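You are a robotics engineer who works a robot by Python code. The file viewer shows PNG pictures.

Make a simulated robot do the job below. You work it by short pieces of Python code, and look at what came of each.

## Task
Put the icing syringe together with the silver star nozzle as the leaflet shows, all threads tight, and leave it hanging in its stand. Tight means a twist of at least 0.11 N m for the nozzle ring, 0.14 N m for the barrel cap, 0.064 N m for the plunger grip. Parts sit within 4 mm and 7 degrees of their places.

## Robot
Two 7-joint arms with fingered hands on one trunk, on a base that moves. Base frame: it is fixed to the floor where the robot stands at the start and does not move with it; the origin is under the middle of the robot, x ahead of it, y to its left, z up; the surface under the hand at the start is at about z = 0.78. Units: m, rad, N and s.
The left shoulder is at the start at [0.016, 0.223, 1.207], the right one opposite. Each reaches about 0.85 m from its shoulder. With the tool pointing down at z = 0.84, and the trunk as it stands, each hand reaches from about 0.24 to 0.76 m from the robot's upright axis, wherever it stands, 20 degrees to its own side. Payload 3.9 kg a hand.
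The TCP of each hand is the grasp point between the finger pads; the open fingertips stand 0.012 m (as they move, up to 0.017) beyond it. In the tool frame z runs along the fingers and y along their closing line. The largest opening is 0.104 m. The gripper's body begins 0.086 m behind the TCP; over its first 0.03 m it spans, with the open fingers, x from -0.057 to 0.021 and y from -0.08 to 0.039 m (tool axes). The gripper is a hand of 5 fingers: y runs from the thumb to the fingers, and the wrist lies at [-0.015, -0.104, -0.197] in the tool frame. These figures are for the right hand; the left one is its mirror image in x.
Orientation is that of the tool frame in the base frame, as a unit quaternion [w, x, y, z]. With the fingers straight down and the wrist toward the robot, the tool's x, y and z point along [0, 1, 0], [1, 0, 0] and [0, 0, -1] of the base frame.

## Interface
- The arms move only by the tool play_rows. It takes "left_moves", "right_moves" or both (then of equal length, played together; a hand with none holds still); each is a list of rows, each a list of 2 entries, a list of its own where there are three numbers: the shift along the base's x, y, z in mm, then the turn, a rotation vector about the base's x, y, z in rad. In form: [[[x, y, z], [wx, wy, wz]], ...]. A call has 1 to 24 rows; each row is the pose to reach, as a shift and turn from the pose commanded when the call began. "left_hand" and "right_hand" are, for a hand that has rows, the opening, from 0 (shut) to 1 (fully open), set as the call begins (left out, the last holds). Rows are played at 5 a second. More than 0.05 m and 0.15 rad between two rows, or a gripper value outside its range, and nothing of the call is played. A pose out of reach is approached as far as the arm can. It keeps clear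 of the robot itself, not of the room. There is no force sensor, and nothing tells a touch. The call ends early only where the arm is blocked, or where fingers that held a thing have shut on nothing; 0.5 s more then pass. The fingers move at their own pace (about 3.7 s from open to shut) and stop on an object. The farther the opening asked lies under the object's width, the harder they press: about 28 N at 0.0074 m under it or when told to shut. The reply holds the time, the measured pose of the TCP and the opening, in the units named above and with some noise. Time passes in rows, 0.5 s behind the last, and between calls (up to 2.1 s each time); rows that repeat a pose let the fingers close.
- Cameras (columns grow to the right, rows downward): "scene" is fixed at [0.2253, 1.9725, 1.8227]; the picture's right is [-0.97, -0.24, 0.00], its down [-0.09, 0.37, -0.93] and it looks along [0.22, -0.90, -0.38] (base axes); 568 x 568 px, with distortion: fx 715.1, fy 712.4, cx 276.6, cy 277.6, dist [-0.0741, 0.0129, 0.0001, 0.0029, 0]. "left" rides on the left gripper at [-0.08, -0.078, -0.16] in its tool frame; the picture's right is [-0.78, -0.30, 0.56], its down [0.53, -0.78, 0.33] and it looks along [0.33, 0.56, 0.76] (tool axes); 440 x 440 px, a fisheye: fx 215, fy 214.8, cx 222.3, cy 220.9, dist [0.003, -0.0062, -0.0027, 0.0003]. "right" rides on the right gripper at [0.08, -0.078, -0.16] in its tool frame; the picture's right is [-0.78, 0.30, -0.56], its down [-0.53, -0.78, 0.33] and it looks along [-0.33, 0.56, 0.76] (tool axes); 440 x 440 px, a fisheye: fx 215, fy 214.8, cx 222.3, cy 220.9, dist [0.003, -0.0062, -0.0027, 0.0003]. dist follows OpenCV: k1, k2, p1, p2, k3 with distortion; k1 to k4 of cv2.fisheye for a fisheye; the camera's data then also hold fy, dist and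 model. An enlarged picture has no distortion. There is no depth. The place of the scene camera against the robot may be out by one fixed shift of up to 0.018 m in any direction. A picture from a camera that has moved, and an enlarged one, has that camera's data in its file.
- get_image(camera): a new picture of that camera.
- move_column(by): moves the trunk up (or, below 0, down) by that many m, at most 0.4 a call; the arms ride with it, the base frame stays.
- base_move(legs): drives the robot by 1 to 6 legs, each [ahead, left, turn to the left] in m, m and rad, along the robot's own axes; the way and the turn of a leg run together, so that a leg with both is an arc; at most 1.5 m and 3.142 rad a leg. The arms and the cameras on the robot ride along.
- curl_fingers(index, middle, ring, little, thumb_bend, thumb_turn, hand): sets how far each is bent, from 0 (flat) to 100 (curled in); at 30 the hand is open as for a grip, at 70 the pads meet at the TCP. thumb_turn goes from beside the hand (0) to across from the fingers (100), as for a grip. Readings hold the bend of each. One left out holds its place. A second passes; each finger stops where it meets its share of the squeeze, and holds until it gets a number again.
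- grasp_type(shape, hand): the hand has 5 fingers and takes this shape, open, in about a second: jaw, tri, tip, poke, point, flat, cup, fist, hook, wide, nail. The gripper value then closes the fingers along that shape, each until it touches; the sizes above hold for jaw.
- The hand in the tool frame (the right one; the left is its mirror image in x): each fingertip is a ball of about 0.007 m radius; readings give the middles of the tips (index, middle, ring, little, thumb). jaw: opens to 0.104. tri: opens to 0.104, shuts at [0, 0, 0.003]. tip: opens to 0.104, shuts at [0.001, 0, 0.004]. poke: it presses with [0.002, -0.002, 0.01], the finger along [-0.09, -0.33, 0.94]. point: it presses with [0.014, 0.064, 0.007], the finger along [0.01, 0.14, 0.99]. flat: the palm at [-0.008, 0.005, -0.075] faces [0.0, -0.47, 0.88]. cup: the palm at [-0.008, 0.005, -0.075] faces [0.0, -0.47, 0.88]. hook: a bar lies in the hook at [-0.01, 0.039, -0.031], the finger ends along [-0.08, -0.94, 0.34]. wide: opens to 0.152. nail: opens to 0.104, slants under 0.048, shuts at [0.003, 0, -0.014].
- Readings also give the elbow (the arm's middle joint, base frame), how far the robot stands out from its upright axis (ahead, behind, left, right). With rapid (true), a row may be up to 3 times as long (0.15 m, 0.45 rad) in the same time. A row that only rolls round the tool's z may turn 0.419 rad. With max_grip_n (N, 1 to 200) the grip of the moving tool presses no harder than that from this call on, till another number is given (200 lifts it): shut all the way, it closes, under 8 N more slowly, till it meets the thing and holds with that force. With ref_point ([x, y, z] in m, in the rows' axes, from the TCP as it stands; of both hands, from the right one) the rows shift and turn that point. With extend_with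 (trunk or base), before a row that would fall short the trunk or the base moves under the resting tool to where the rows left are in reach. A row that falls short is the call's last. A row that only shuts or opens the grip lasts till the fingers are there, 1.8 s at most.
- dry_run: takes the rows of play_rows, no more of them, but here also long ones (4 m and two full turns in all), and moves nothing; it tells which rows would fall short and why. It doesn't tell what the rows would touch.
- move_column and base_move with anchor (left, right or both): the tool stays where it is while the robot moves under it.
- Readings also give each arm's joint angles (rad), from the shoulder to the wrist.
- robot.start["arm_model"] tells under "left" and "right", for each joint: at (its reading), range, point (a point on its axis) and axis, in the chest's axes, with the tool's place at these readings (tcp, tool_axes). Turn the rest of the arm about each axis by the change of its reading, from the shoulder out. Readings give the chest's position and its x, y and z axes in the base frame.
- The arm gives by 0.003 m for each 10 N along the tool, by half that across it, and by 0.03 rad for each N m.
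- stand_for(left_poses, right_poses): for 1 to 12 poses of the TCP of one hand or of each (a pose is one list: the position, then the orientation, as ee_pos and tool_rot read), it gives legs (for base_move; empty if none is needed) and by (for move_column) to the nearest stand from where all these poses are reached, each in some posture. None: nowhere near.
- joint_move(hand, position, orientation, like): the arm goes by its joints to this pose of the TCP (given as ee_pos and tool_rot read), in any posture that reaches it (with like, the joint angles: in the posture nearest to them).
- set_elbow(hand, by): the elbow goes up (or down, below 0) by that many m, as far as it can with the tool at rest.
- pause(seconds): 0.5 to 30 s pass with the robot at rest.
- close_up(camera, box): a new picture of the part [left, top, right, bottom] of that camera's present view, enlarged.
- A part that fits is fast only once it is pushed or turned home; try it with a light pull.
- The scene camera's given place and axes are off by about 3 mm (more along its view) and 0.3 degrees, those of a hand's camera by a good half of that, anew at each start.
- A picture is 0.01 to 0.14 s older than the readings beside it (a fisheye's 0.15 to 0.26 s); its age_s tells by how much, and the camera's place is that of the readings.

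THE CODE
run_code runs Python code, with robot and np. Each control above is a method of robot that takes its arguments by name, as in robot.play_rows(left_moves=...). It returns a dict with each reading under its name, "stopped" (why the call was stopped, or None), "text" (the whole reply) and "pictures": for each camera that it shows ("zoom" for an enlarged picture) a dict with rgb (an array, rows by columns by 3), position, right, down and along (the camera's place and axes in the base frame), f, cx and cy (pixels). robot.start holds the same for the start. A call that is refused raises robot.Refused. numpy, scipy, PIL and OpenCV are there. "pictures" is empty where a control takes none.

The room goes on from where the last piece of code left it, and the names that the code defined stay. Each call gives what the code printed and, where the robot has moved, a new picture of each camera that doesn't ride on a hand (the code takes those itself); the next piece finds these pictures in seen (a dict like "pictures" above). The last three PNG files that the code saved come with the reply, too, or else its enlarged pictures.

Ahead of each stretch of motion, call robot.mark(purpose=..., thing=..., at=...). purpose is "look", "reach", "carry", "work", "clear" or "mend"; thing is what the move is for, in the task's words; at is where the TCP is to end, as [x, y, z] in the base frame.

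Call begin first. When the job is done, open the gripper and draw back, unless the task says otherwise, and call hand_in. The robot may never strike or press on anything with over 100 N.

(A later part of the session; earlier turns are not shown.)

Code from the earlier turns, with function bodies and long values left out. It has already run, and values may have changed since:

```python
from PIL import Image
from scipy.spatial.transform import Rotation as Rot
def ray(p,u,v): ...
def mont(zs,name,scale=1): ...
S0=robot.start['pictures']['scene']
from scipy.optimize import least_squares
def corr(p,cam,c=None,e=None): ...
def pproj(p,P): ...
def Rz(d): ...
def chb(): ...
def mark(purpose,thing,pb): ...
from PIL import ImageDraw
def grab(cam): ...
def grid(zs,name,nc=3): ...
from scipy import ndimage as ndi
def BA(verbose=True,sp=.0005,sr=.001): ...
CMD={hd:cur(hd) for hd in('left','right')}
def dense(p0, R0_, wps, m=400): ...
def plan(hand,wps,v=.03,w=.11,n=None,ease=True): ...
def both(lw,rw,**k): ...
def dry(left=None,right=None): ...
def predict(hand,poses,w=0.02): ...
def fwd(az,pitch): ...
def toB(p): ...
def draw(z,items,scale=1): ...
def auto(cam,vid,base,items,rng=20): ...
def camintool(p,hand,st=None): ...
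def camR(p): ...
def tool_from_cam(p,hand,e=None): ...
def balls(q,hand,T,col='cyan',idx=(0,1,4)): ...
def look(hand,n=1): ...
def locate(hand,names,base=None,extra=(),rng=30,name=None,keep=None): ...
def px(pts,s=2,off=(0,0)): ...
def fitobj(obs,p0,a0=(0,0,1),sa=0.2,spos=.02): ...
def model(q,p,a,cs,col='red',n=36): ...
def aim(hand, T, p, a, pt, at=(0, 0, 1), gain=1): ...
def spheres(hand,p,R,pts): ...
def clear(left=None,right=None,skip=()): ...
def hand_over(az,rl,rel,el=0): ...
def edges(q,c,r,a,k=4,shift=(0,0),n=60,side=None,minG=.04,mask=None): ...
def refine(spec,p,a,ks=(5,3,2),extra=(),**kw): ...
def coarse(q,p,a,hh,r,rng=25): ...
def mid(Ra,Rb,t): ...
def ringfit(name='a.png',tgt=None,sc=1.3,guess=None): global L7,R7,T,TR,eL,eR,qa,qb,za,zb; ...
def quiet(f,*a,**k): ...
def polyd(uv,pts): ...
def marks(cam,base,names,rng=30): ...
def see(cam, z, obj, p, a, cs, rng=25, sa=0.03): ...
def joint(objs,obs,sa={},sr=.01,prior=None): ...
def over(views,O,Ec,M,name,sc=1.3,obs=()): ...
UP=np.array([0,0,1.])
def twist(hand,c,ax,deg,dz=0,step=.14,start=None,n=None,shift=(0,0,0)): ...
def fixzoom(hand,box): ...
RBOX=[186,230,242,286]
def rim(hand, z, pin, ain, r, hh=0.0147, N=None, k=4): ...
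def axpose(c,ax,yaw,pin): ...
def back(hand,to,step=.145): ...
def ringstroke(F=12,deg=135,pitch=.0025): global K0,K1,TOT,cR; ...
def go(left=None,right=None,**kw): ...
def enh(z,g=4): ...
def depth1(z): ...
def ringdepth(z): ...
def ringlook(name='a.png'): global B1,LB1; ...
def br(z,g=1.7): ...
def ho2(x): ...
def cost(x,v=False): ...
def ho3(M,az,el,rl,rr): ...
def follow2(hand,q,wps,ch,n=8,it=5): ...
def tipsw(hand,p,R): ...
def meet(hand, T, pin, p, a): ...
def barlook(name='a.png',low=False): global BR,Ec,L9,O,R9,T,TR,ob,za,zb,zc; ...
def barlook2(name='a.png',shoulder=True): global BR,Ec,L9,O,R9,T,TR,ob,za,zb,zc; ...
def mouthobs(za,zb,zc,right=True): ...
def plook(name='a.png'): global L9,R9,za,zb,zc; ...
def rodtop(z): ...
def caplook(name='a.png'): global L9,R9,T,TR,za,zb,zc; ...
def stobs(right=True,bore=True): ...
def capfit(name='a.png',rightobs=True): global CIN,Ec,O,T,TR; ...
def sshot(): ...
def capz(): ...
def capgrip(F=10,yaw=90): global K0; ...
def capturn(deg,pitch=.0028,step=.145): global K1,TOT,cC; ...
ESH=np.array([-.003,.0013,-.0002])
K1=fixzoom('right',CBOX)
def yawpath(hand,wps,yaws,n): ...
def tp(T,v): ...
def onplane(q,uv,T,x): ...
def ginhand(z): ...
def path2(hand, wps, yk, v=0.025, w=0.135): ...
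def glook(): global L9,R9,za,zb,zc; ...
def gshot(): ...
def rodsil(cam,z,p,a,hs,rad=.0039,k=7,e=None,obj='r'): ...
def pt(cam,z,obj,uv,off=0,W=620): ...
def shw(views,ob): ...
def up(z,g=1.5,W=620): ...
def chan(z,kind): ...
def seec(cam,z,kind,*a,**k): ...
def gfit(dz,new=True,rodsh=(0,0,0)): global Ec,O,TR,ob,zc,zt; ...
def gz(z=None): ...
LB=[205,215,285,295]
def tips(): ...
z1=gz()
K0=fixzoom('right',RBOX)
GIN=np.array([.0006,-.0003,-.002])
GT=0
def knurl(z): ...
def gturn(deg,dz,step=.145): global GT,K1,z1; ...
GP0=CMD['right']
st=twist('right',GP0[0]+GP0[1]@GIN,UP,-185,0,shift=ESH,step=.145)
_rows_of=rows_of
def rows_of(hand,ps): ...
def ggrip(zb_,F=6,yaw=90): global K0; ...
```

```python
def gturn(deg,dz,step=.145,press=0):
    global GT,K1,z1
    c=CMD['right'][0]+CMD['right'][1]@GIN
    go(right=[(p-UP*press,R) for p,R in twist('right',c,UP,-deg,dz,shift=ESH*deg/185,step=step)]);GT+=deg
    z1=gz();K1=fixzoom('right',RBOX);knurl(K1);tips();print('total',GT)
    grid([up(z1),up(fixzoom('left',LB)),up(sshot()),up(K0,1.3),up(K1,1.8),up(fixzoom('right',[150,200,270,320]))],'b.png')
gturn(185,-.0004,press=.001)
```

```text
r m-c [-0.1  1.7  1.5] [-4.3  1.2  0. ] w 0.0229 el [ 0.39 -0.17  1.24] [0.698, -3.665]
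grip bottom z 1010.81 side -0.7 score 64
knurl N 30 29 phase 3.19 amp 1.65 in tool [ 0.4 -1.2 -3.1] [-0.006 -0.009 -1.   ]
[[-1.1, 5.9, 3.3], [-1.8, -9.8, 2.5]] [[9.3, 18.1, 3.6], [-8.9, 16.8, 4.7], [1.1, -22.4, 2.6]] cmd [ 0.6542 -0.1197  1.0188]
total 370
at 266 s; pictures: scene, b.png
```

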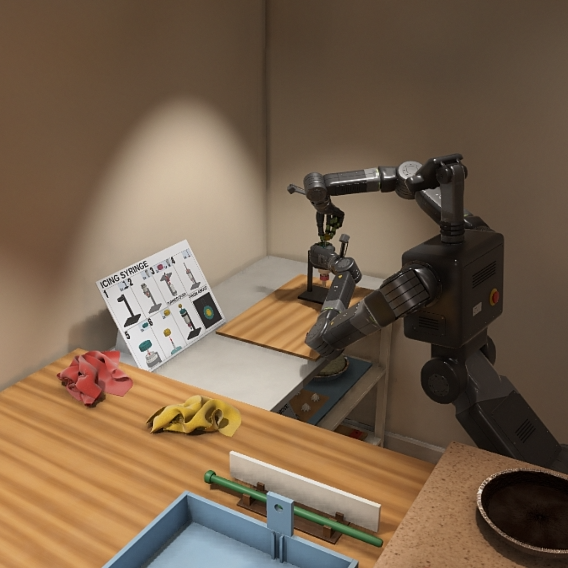

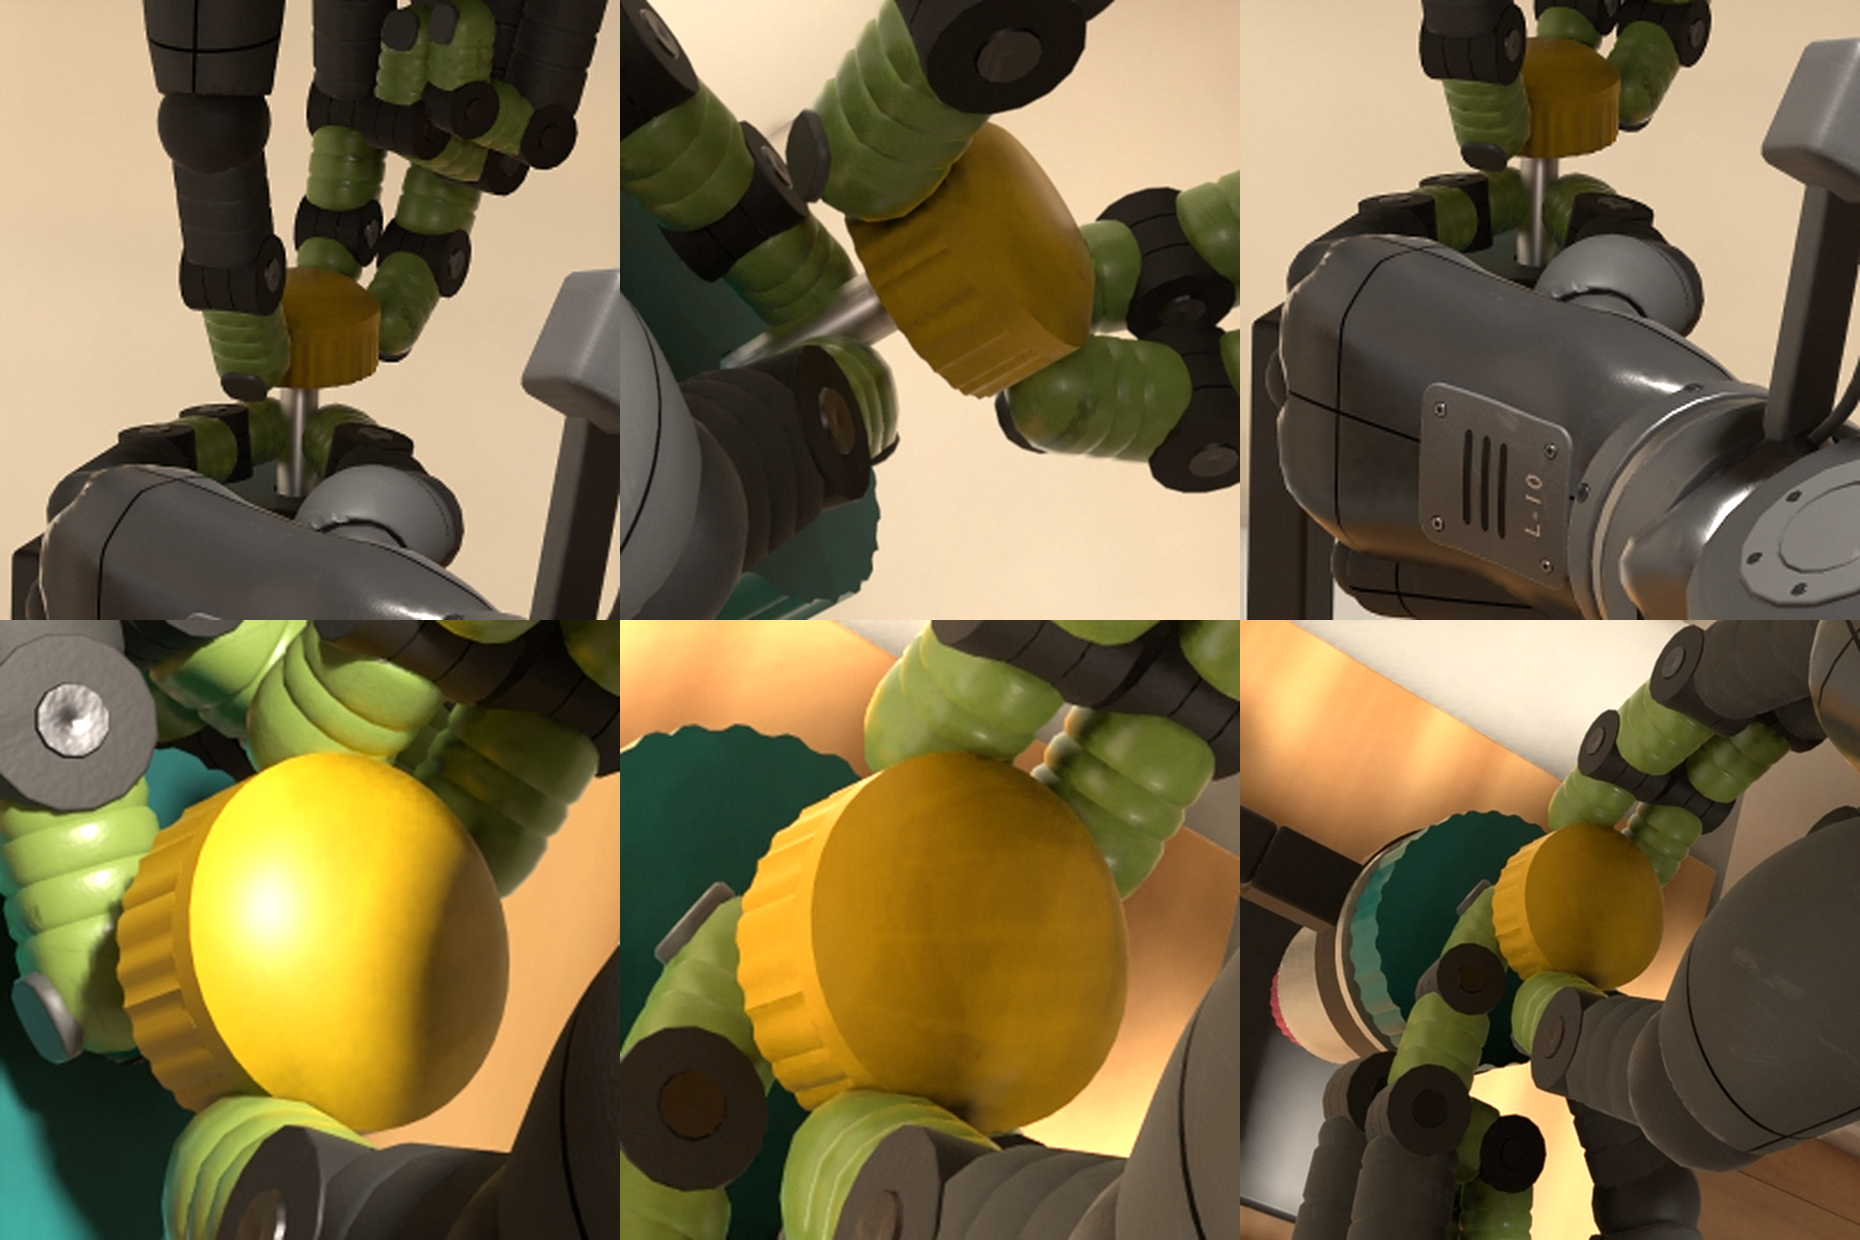

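```python
ESH0=ESH.copy();ESH=ESH+[-.0005,-.0003,0]
def ggrip(zb_,F=6,yaw=90):
    global K0
    go(right=[CMD['right']],right_hand=.41)
    to=(np.r_[GP0[0][:2],zb_+.0098],GP0[1])
    if yaw!=90: to=twist('right',to[0]+to[1]@GIN,UP,yaw-90,0,start=to,shift=ESH*(90-yaw)/185)[-1]
    gz();knurl(fixzoom('right',RBOX))
    go(right=back('right',to))
    go(right=[CMD['right']],right_hand=0,max_grip_n=F)
    K0=fixzoom('right',RBOX);gz();knurl(K0);tips()
ggrip(1.0108);gturn(185,-.0004,press=.001)
```

```text
r m-c [0.4 1.5 1.2] [-6.3  1.  -1.9] w 0.0425 el [ 0.38 -0.17  1.24] [0.698, -3.665]
grip bottom z 1011.0 side -0.5 score 71
knurl N 30 29 phase 3.95 amp 1.72 in tool [ 0.4 -0.9 -3.7] [-0.005 -0.006 -1.   ]
r m-c [-1.1  0.5  1.2] [11.  -3.4  1.9] w 0.0425 el [ 0.38 -0.24  1.15] [3.84, -0.349]
r m-c [-1.   0.5  1. ] [ 8.5  0.2 -4.1] w 0.0255 el [ 0.38 -0.24  1.16] [3.84, -0.349]
grip bottom z 1011.14 side -0.0 score 27
knurl N 30 30 phase -0.29 amp 5.57 in tool [ 0.2 -0.1 -2.1] [ 0.007 -0.01  -1.   ]
[[-1.1, 5.9, 3.3], [0.4, -10.4, 1.8]] [[8.5, 19.9, 4.0], [-9.2, 18.4, 3.7], [-0.1, -21.4, 3.7]] cmd [ 0.6584 -0.1205  1.0206]
r m-c [1.2 0.2 0.7] [-2.3  1.4 -1.9] w 0.0249 el [ 0.38 -0.17  1.25] [0.698, -3.665]
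grip bottom z 1010.71 side -0.3 score 60
knurl N 30 30 phase 2.2 amp 1.95 in tool [ 0.6 -0.4 -3.1] [-0.005 -0.003 -1.   ]
[[-1.1, 5.9, 3.3], [0.4, -10.4, 1.8]] [[8.5, 19.9, 4.0], [-8.8, 18.2, 4.1], [0.9, -20.9, 2.5]] cmd [ 0.6537 -0.12    1.019 ]
total 555
at 279 s; pictures: scene, b.png
```

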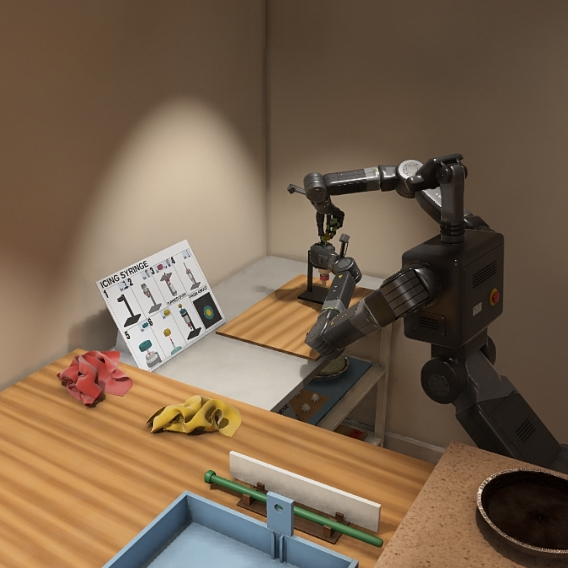

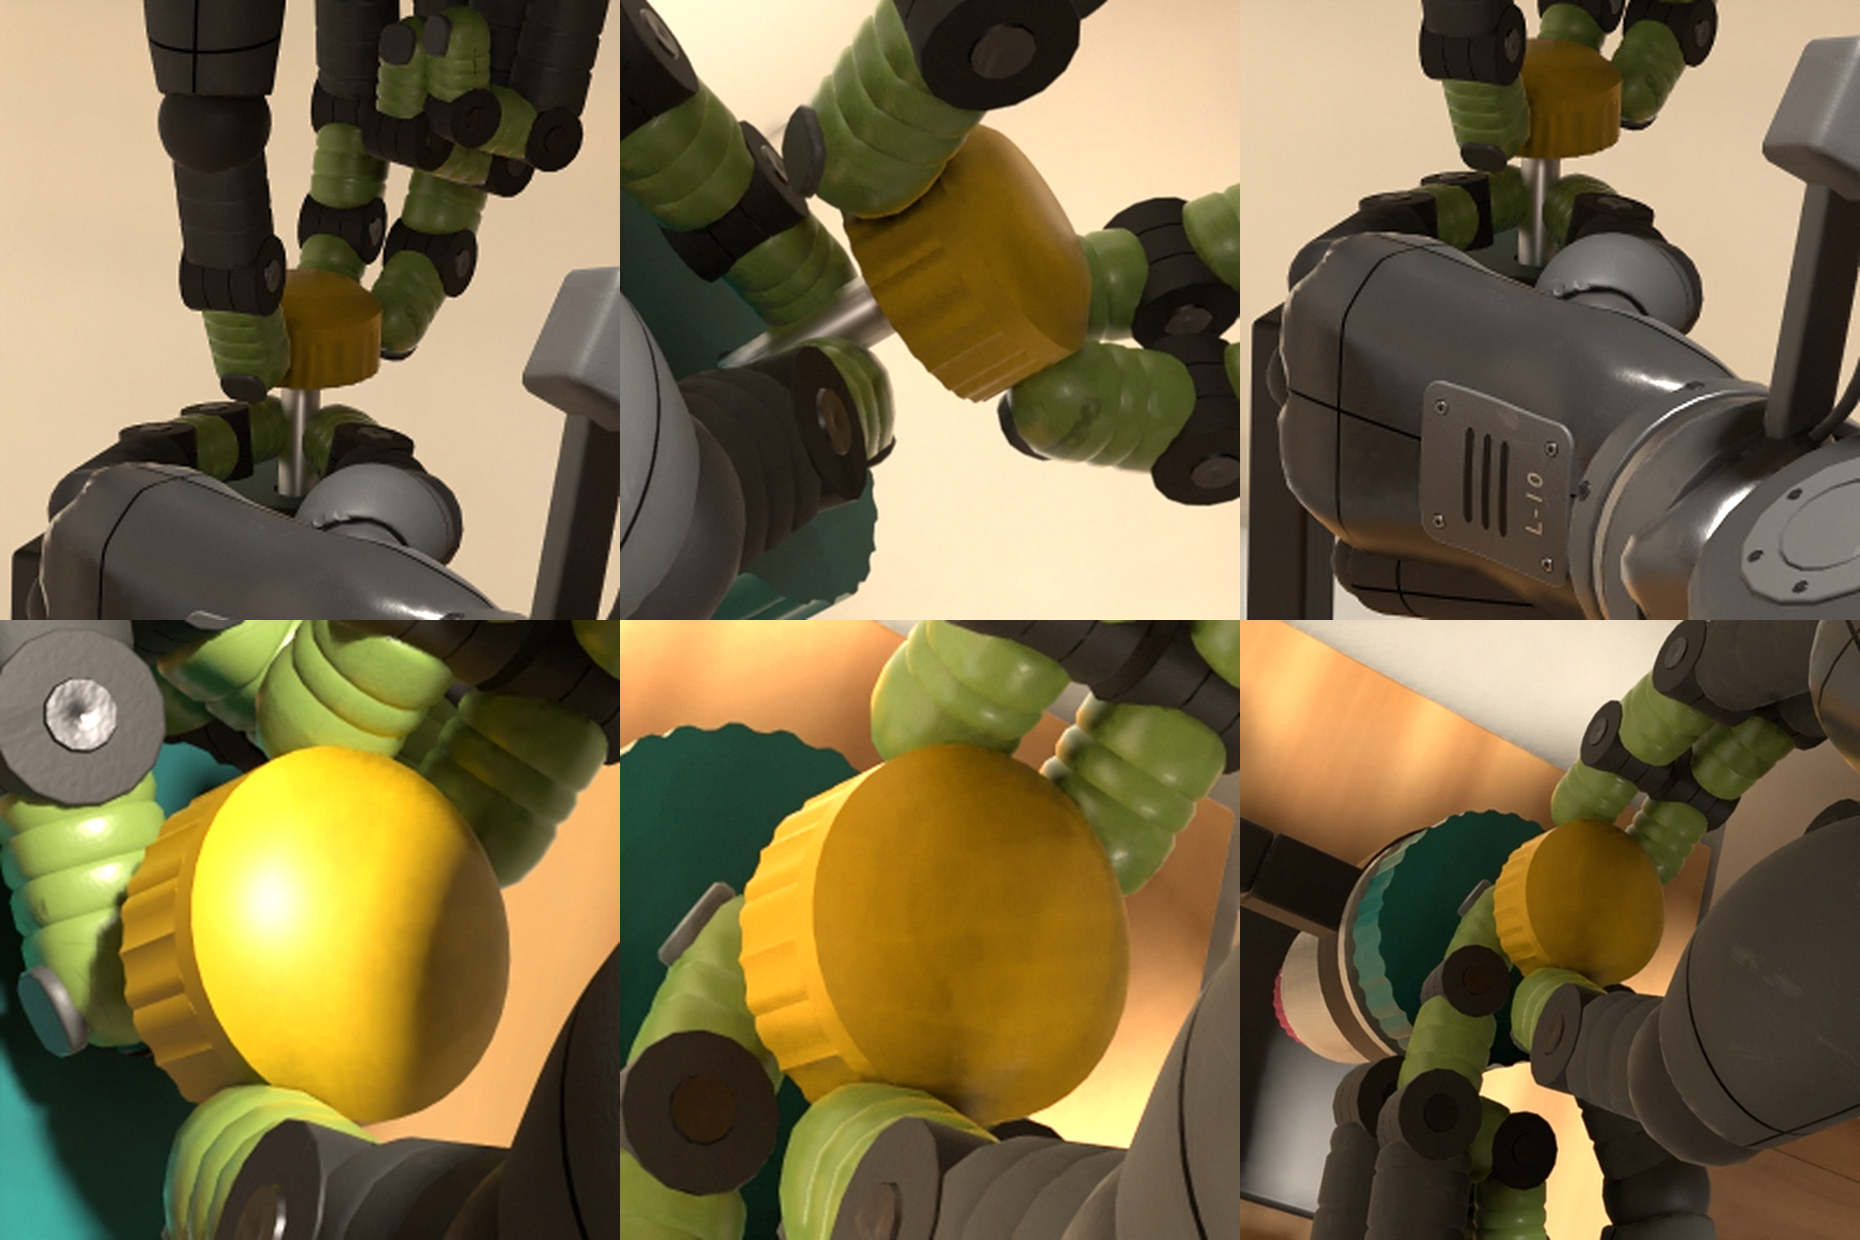

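```python
import glob,os,cv2
fs=sorted(glob.glob('**/*_zoom.png',recursive=True),key=lambda s:int(os.path.basename(s).split('_')[0]))[-45:]
print(os.getcwd(),fs[-5:],os.listdir('.')[:10])
```

```text
/workdir/runs/start0 ['pics/771_zoom.png', 'pics/772_zoom.png', 'pics/773_zoom.png', 'pics/774_zoom.png', 'pics/775_zoom.png'] ['now.json', '.link', 'r.png', 'leaf.png', '.new', 'parts.png', 'a.png', 'g.png', '.mark', 'c.png']
at 279 s; pictures: none, as the robot has not moved
```

```python
import json
print(Image.open(fs[-1]).info)
ims=[]
for f_ in fs[-36:]:
    im=Image.open(f_).convert('RGB').resize((200,200));ImageDraw.Draw(im).text((3,3),os.path.basename(f_)[:3],fill='red');ims.append(np.array(im))
Image.fromarray(np.vstack([np.hstack(ims[i:i+9]) for i in range(0,36,9)])).save('b.png')
```

```text
{}
at 279 s; pictures: b.png
```

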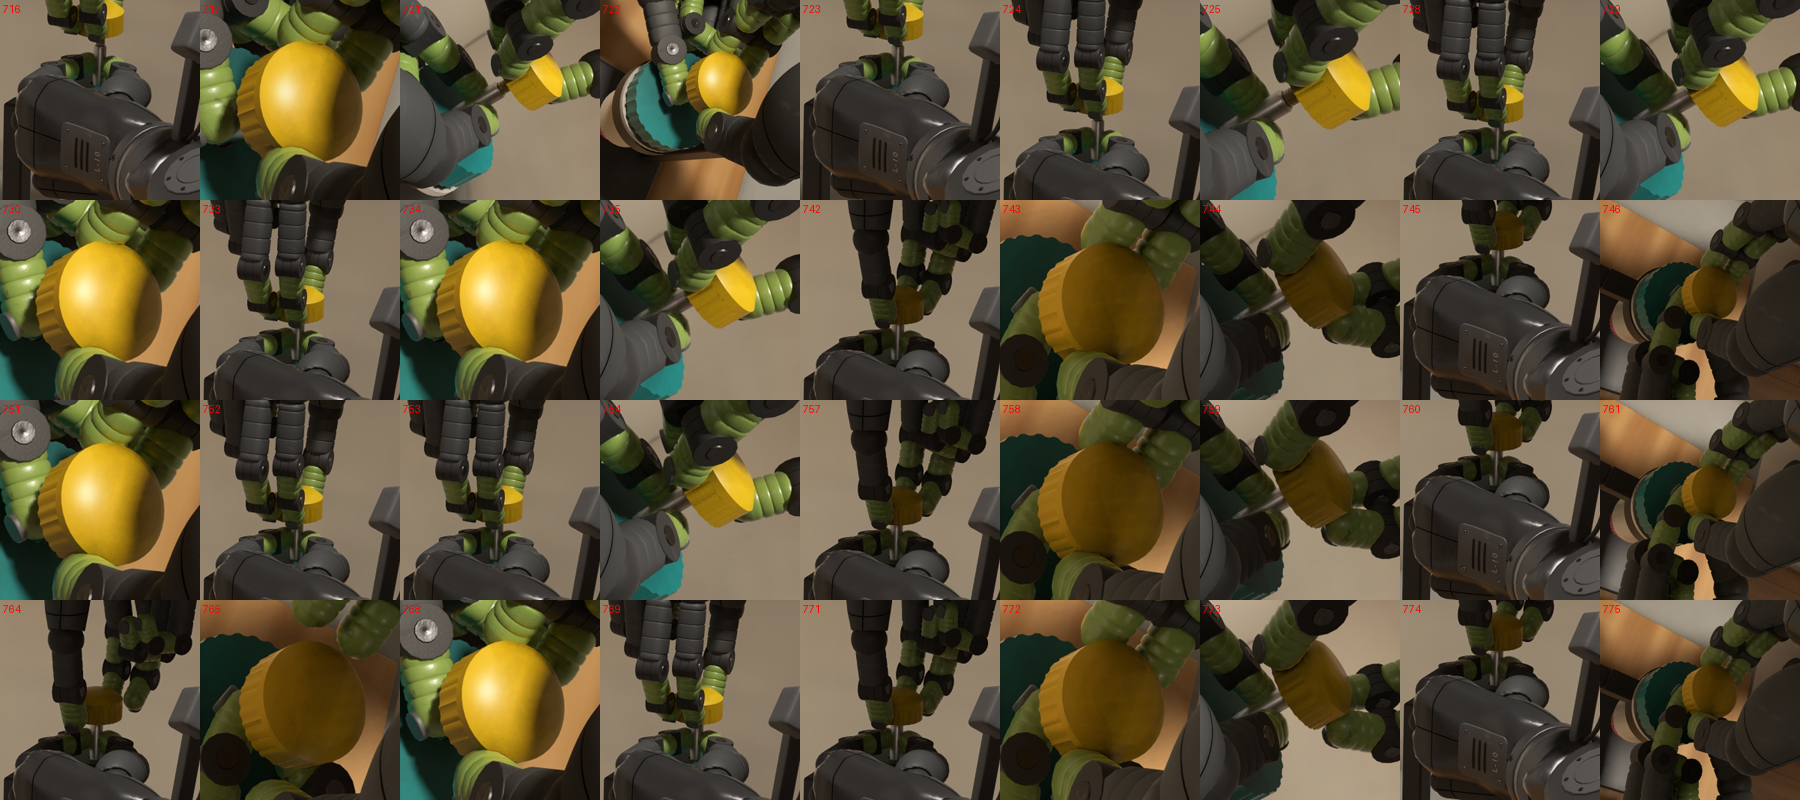

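```python
def ld(n): return np.array(Image.open(f'pics/{n}_zoom.png').convert('RGB'))
def shf(a,b,box,k=10):
    x0,y0,x1,y1=box;fa=lambda i:cv2.resize(np.log(ndi.gaussian_filter(i.astype(np.float32),(.8,.8,0))+10),None,fx=5,fy=5,interpolation=cv2.INTER_CUBIC)
    r=cv2.matchTemplate(fa(b[y0-k:y1+k,x0-k:x1+k]),fa(a[y0:y1,x0:x1]),cv2.TM_CCOEFF_NORMED);j=np.unravel_index(r.argmax(),r.shape);return np.array([j[1],j[0]])/5-k,round(float(r.max()),2)
ql=toB(corr(fixzoom('left',LB),'left'));dl=(pproj(ql,np.array([.6553,-.1195,1.010]))-pproj(ql,np.array([.6553,-.1195,1.011])))[0];print('left px per mm down',dl)
def lmeas(b,a=None):
    a=ld(744) if a is None else a
    g,s1=shf(a,b,(172,175,290,292));h_,s2=shf(a,b,(62,232,112,268));c_,s3=shf(a,b,(120,345,195,425))
    print('grip',g,s1,'hole',h_,s2,'cap',c_,s3,'down rel hole',round((g-h_)@dl/(dl@dl),2),'rel cap',round((g-c_)@dl/(dl@dl),2),'rel hand',round(g@dl/(dl@dl),2))
for n in(735,744,754,759,773): lmeas(ld(n))
def smeas(b):
    a=ld(742);g,s1=shf(a,b,(285,315,345,362));h_,s2=shf(a,b,(246,432,290,462));l_,s3=shf(a,b,(480,245,550,360));print(g,s1,h_,s2,'lefthand',l_,'down rel hole',round((g-h_)[1]/4.2,2))
for n in(742,757,764,771): smeas(ld(n))
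grid([up(dict(rgb=ld(n)[130:330,50:250+50][:200,:250].copy()),2.2) for n in(744,759,773)]+[up(dict(rgb=ld(n)[230:480,170:420].copy()),2.4) for n in(742,757,771)],'b.png')
```

```text
left px per mm down [-4.8029  2.8727]
grip [5.8 5.2] 0.64 hole [ 2.  -0.6] 0.73 cap [-0.2  2.6] 0.64 down rel hole -0.05 rel cap -0.68 rel hand -0.41
grip [0. 0.] 1.0 hole [0. 0.] 1.0 cap [0. 0.] 1.0 down rel hole 0.0 rel cap 0.0 rel hand 0.0
grip [2.  0.6] 0.65 hole [ 1.6 -3.8] 0.79 cap [-1.8 -0.4] 0.65 down rel hole 0.34 rel cap -0.49 rel hand -0.25
grip [-2.2 -1.2] 0.97 hole [-2.2 -1.6] 0.99 cap [-1. -4.] 0.99 down rel hole 0.04 rel cap 0.44 rel hand 0.23
grip [-2.4  3.2] 0.96 hole [-1.6 -1.8] 0.98 cap [-3.  -3.4] 1.0 down rel hole 0.58 rel cap 0.51 rel hand 0.66
[0. 0.] 1.0 [0. 0.] 1.0 lefthand [0. 0.] down rel hole 0.0
[-5.   2.6] 0.99 [-4.2  1. ] 0.95 lefthand [-2.   0.6] down rel hole 0.38
[-5.2  2. ] 0.99 [-3.8  0.8] 0.95 lefthand [-1.6  0.2] down rel hole 0.29
[-3.2  3.2] 0.99 [-3.6  0.6] 0.98 lefthand [-1.4 -1.4] down rel hole 0.62
at 279 s; pictures: b.png
```

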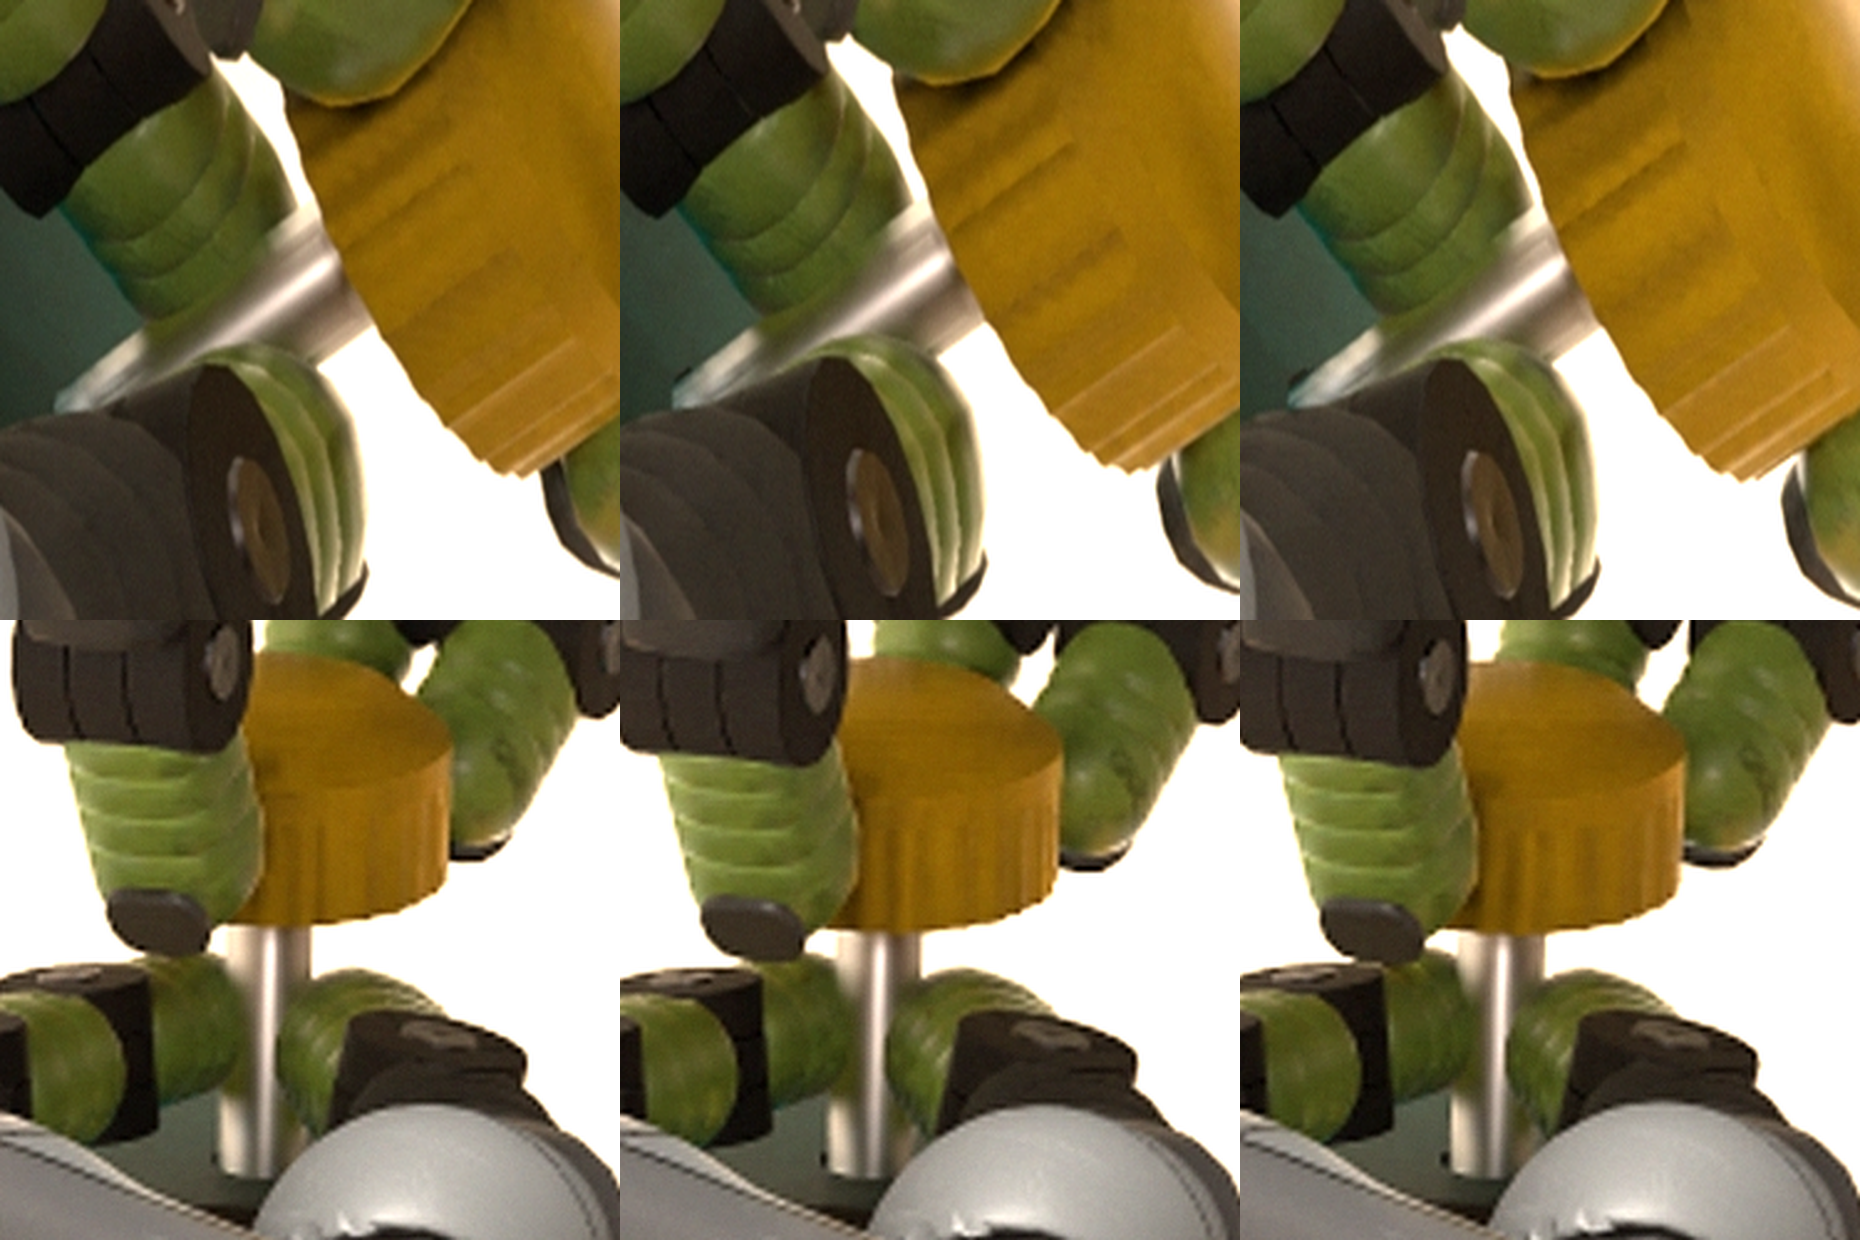

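```python
LFAR=[5,75,65,135]
def lref(): return dict(s=gshot()['rgb'],l=fixzoom('left',LFAR))
def ltw(ref):
    n=lref();c,_=shf(ref['s'],n['s'],(480,245,550,360));k,_=shf(ref['s'],n['s'],(45,425,150,520));r,_=shf(ref['s'],n['s'],(225,372,330,425))
    f_,sc=shf(ref['l']['rgb'],n['l']['rgb'],(120,120,320,320),20);q=toB(corr(ref['l'],'left'));X=q['position']+q['along']*.6;c0=np.array([.6553,-.1195,.995])
    d=(pproj(q,c0+Rz(np.degrees(.001))@(X-c0))-pproj(q,X))[0]
    print('left cam',c,'knuckle',k,'rod',r,'| far',f_,sc,'CW twist mrad',round(f_@d/(d@d),1));return n
def ggrip(zb_,F=10,yaw=90):
    global K0,LR
    r0=lref();go(right=[CMD['right']],right_hand=.41);LR=ltw(r0)
    to=(np.r_[GP0[0][:2],zb_+.0098],GP0[1])
    if yaw!=90: to=twist('right',to[0]+to[1]@GIN,UP,yaw-90,0,start=to,shift=ESH*(90-yaw)/185)[-1]
    gz();knurl(fixzoom('right',RBOX))
    go(right=back('right',to))
    go(right=[CMD['right']],right_hand=0,max_grip_n=F)
    K0=fixzoom('right',RBOX);gz();knurl(K0);tips();ltw(LR)
ggrip(1.0107,10);gturn(95,-.0002,press=.0006);n_=ltw(LR)
A=np.array(Image.open('b.png'));A[620:1240,1240:1860]=up(n_['l'],1);Image.fromarray(A).save('b.png')
```

```text
r m-c [0.8 0.4 0.6] [-2.6  3.4 -1.9] w 0.0414 el [ 0.38 -0.17  1.25] [0.698, -3.665]
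left cam [-0.6  0.4] knuckle [-0.6  0.4] rod [-1.   0.4] | far [0.4 0.4] 1.0 CW twist mrad -3.2
grip bottom z 1010.57 side -0.5 score 66
knurl N 30 30 phase 2.23 amp 2.01 in tool [ 1.4 -0.7 -3.2] [-0.005 -0.007 -1.   ]
r m-c [-1.2 -0.5  1.5] [13.  -3.1  1.9] w 0.0414 el [ 0.37 -0.24  1.16] [3.84, -0.349]
r m-c [-1.2 -0.8  1.1] [ 8.5  0.2 -4.1] w 0.0233 el [ 0.37 -0.24  1.16] [3.84, -0.349]
grip bottom z 1010.62 side -0.0 score 29
knurl N 30 30 phase 0.2 amp 5.71 in tool [ 0.1  0.2 -1.7] [ 0.002 -0.013 -1.   ]
[[-1.1, 5.9, 3.3], [0.4, -10.4, 1.8]] [[9.1, 19.8, 4.0], [-8.5, 18.3, 4.5], [-0.6, -19.6, 3.0]] cmd [ 0.6584 -0.1205  1.0205]
left cam [ 1.4 -0.6] knuckle [ 1.2 -0.2] rod [ 1.  -1.2] | far [-0.2 -0.2] 1.0 CW twist mrad 1.6
r m-c [-0.8  1.4  0.9] [ 4.9 -6.6 -4. ] w 0.0235 el [ 0.3  -0.29  1.23] [2.094, -1.92]
grip bottom z 1010.47 side -0.8 score 87
knurl N 30 28 phase -4.13 amp 3.89 in tool [ 0.2 -0.3 -2. ] [ 0.003 -0.004 -1.   ]
[[-1.1, 5.9, 3.3], [-0.6, -10.1, 2.5]] [[8.8, 19.1, 3.3], [-9.3, 19.0, 2.8], [-0.6, -19.6, 3.0]] cmd [ 0.6562 -0.1209  1.0196]
total 650
left cam [-0.6  0.2] knuckle [-0.8  0.2] rod [-1.  -2.8] | far [-0.6 -0.4] 1.0 CW twist mrad 3.8
at 291 s; pictures: scene, b.png
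```

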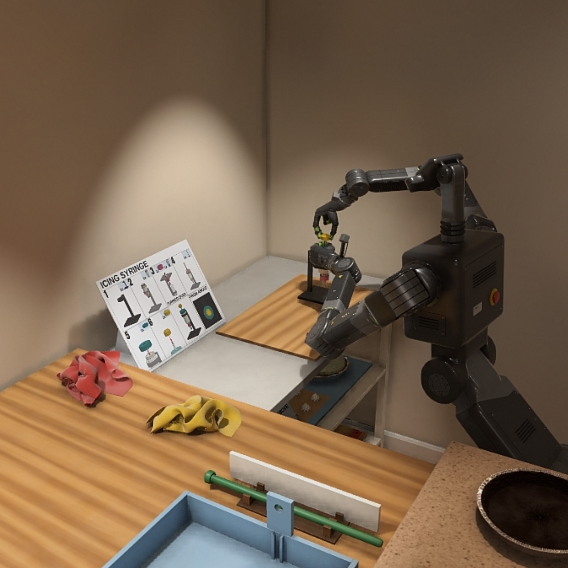

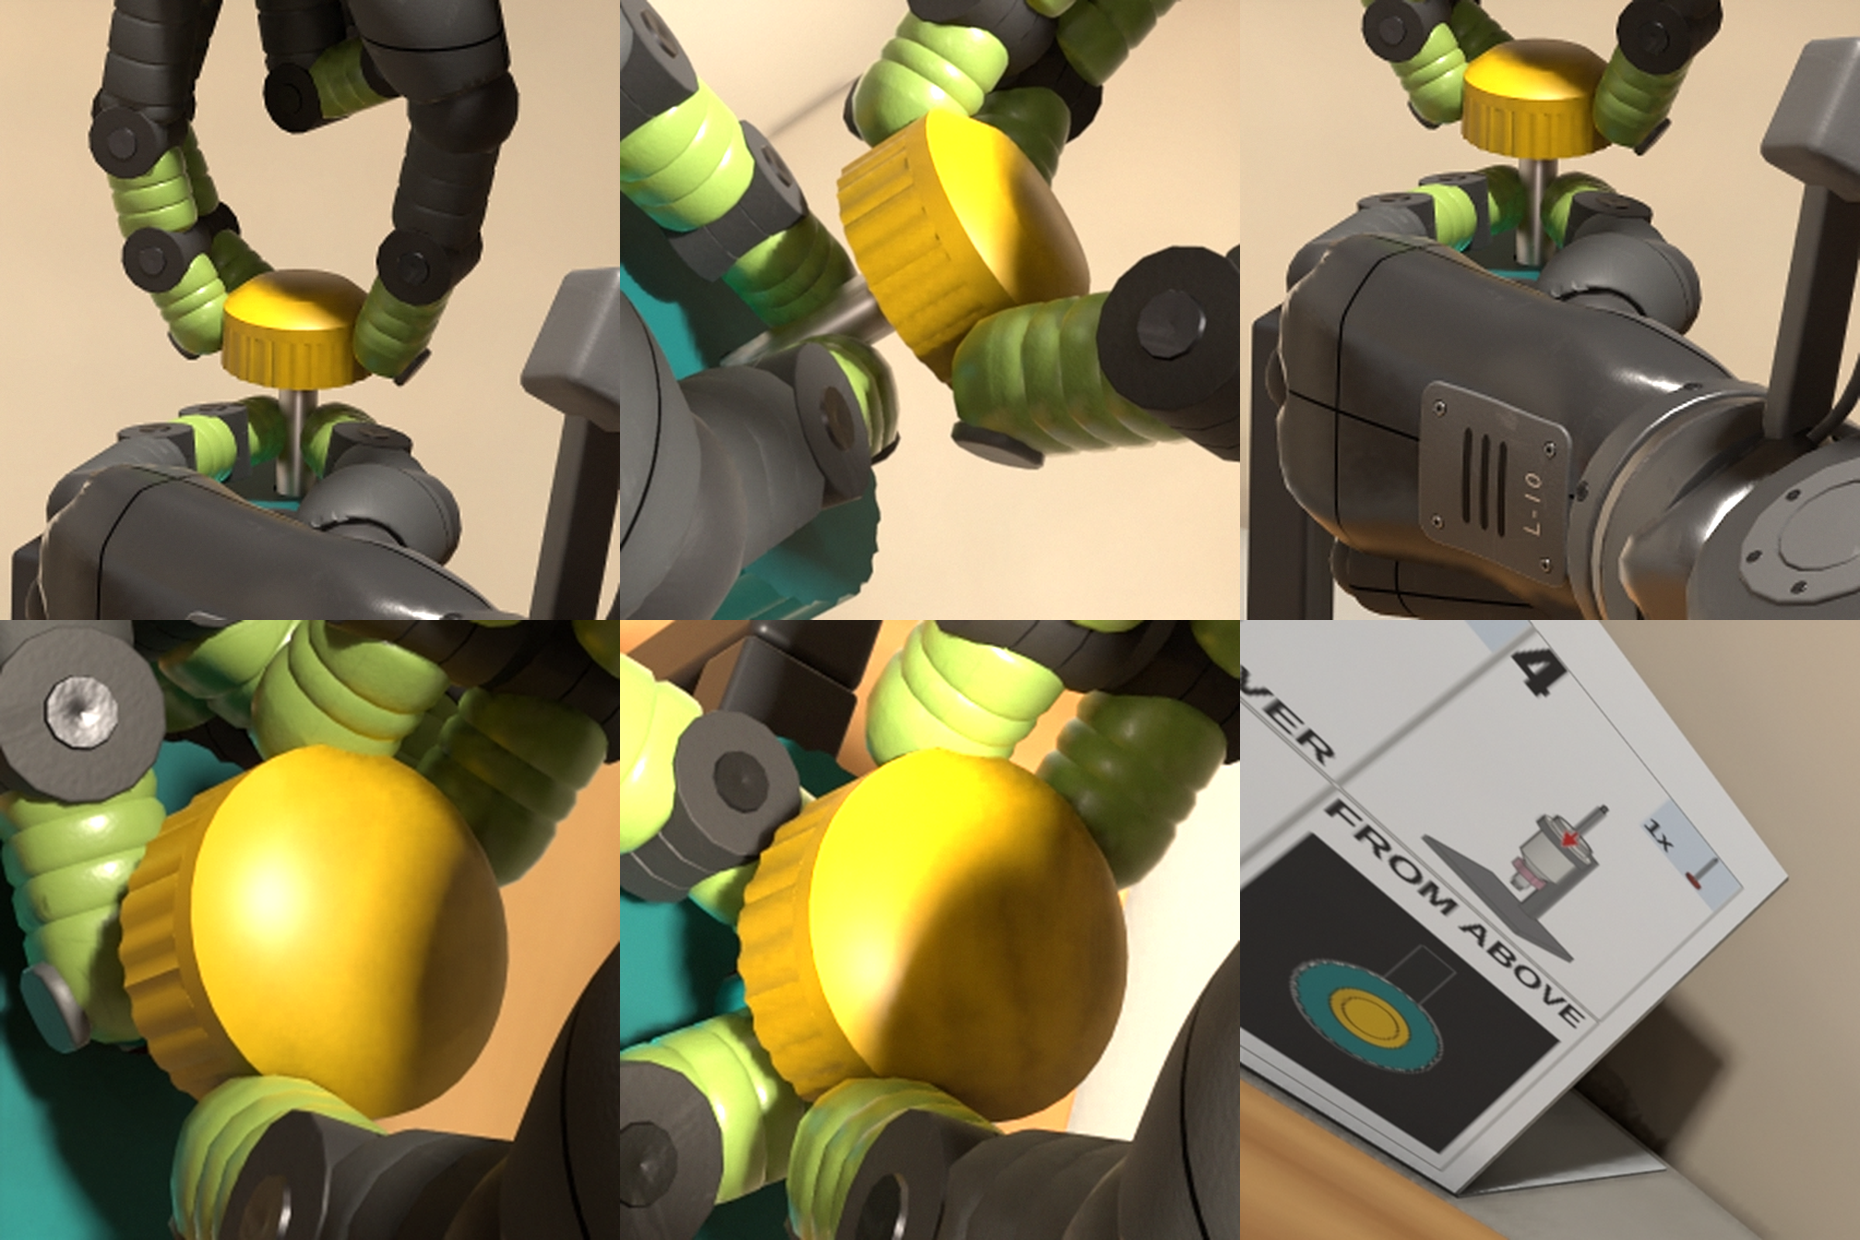

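```python
q=toB(corr(LR['l'],'left'));X=q['position']+q['along']*.6;c0=np.array([.6553,-.1195,.995]);print(q['position'],q['along'],q['f'],X,pproj(q,X),pproj(q,c0+Rz(np.degrees(.001))@(X-c0)))
gturn(90,-.0003);n_=ltw(LR)
```

```text
[0.5327 0.0115 1.0723] [ 0.7648 -0.5495 -0.3365] 272.6 [ 0.9915 -0.3182  0.8704] [[584.2 584.2]] [[584.0951 584.0577]]
r m-c [-0.2  0.8  1.2] [-4.7  5.2 -1.9] w 0.0243 el [ 0.38 -0.16  1.25] [0.698, -3.665]
grip bottom z 1010.38 side 1.3 score 64
knurl N 30 30 phase 0.49 amp 1.77 in tool [ 0.5 -0.5 -2.8] [-0.021 -0.004 -1.   ]
[[-1.1, 5.9, 3.3], [-0.4, -10.6, 3.4]] [[8.8, 19.1, 3.3], [-8.2, 19.7, 3.8], [0.9, -19.7, 3.0]] cmd [ 0.6537 -0.12    1.0192]
total 740
left cam [ 2.6 -0.4] knuckle [ 2.6 -0.4] rod [ 5.8 -1.2] | far [-1. -1.] 1.0 CW twist mrad 7.9
at 294 s; pictures: scene, b.png
```

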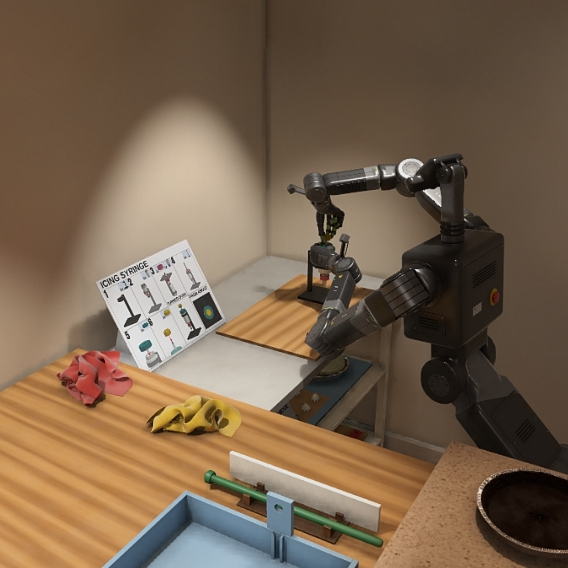

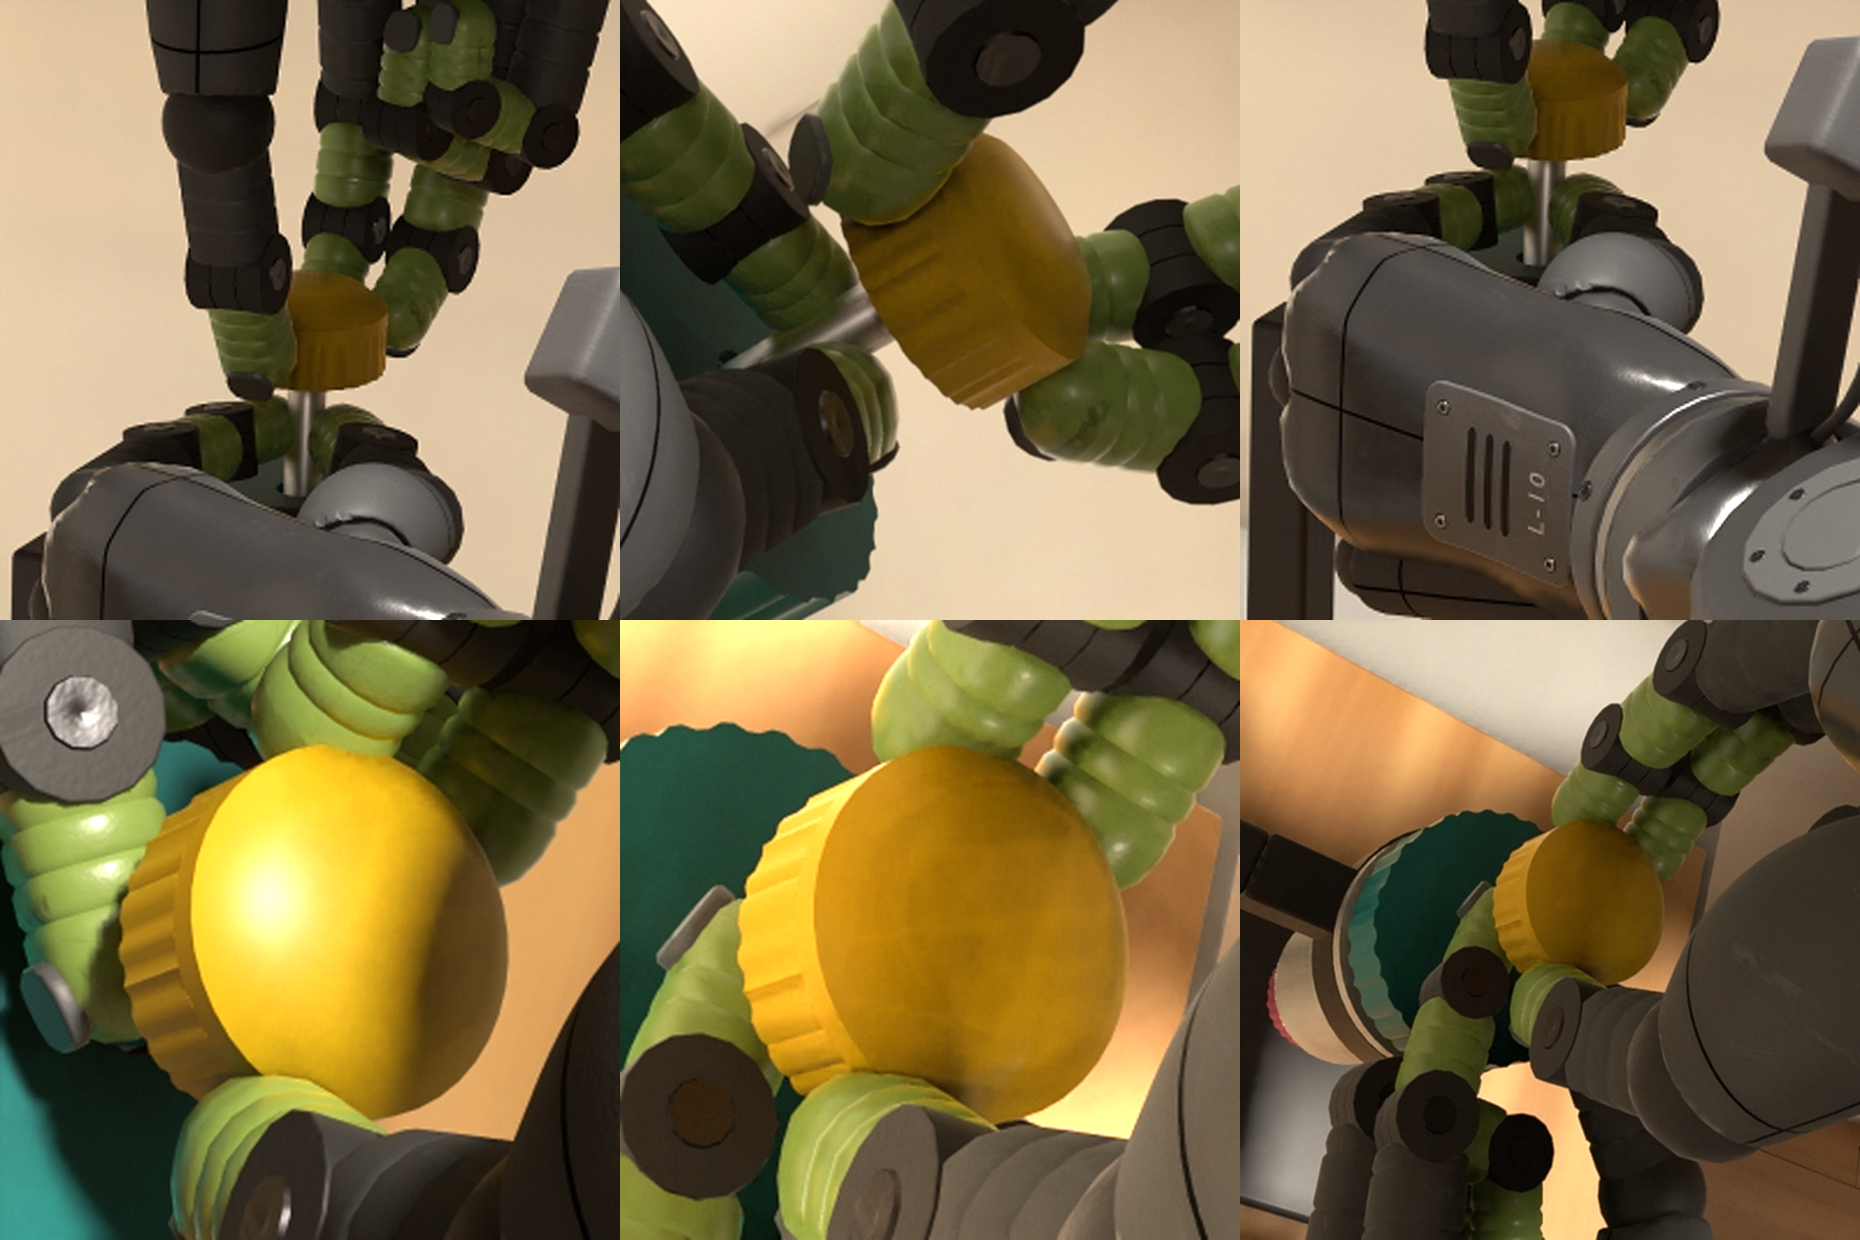

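```python
def fine(a,b,box,k=12):
    s0,sc=shf(a,b,box,k);x0,y0,x1,y1=box;fa=lambda i:np.log(ndi.gaussian_filter(i.astype(float).mean(2),1.2)+10)
    A=fa(a)[y0:y1,x0:x1];B=fa(b);yy,xx=np.mgrid[y0:y1,x0:x1]
    def f(s):
        r=ndi.map_coordinates(B,[yy+s[1],xx+s[0]],order=3)-A;return (r-r.mean()).ravel()
    return least_squares(f,s0+.01,diff_step=None,x_scale=1).x
q=toB(corr(LR['l'],'left'));o_,d_=ray(q,220,220);print(o_,d_)
qs=toB(corr(S0,'scene'));o2,d2=ray(qs,195,287);t=np.linalg.lstsq(np.c_[d_,-d2],o2-o_,rcond=None)[0];XL=o_+t[0]*d_;print(t,XL,o2+t[1]*d2)
c0=np.array([.6553,-.1195,.995])
J=np.array([(pproj(q,c0+Rot.from_rotvec(-.001*a).as_matrix()@(XL-c0))-pproj(q,XL))[0] for a in np.eye(3)]+[(pproj(q,XL-.001*a)-pproj(q,XL))[0] for a in np.eye(3)]);print(J.round(2))
def ltw(ref):
    n=lref();c=fine(ref['s'],n['s'],(480,245,550,360));k=fine(ref['s'],n['s'],(45,425,150,520))
    f_=fine(ref['l']['rgb'],n['l']['rgb'],(80,80,360,360));d=-J[2]
    print('left cam',c.round(2),'knuckle',k.round(2),'| far',f_.round(2),'CW twist mrad',round(f_@d/(d@d),2),'= N m',round(f_@d/(d@d)/30,3));return n
ltw(LR);ltw(LR);
mont([grab('left'),grab('right')],'a.png',1.5)
```

```text
[0.5327 0.0115 1.0723] [ 0.8217  0.4803 -0.3069]
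[0.4958 2.3152] [0.94   0.2496 0.9201] [0.9349 0.2514 0.9094]
[[-0.02  0.54]
 [ 0.19 -0.3 ]
 [ 0.85  0.6 ]
 [-1.08 -0.46]
 [ 1.59  1.51]
 [-0.38  1.16]]
left cam [ 2.54 -0.36] knuckle [ 2.79 -0.58] | far [-0.88 -0.89] CW twist mrad 1.18 = N m 0.039
left cam [ 2.54 -0.36] knuckle [ 2.79 -0.58] | far [-0.88 -0.89] CW twist mrad 1.19 = N m 0.04
at 294 s; pictures: a.png
```

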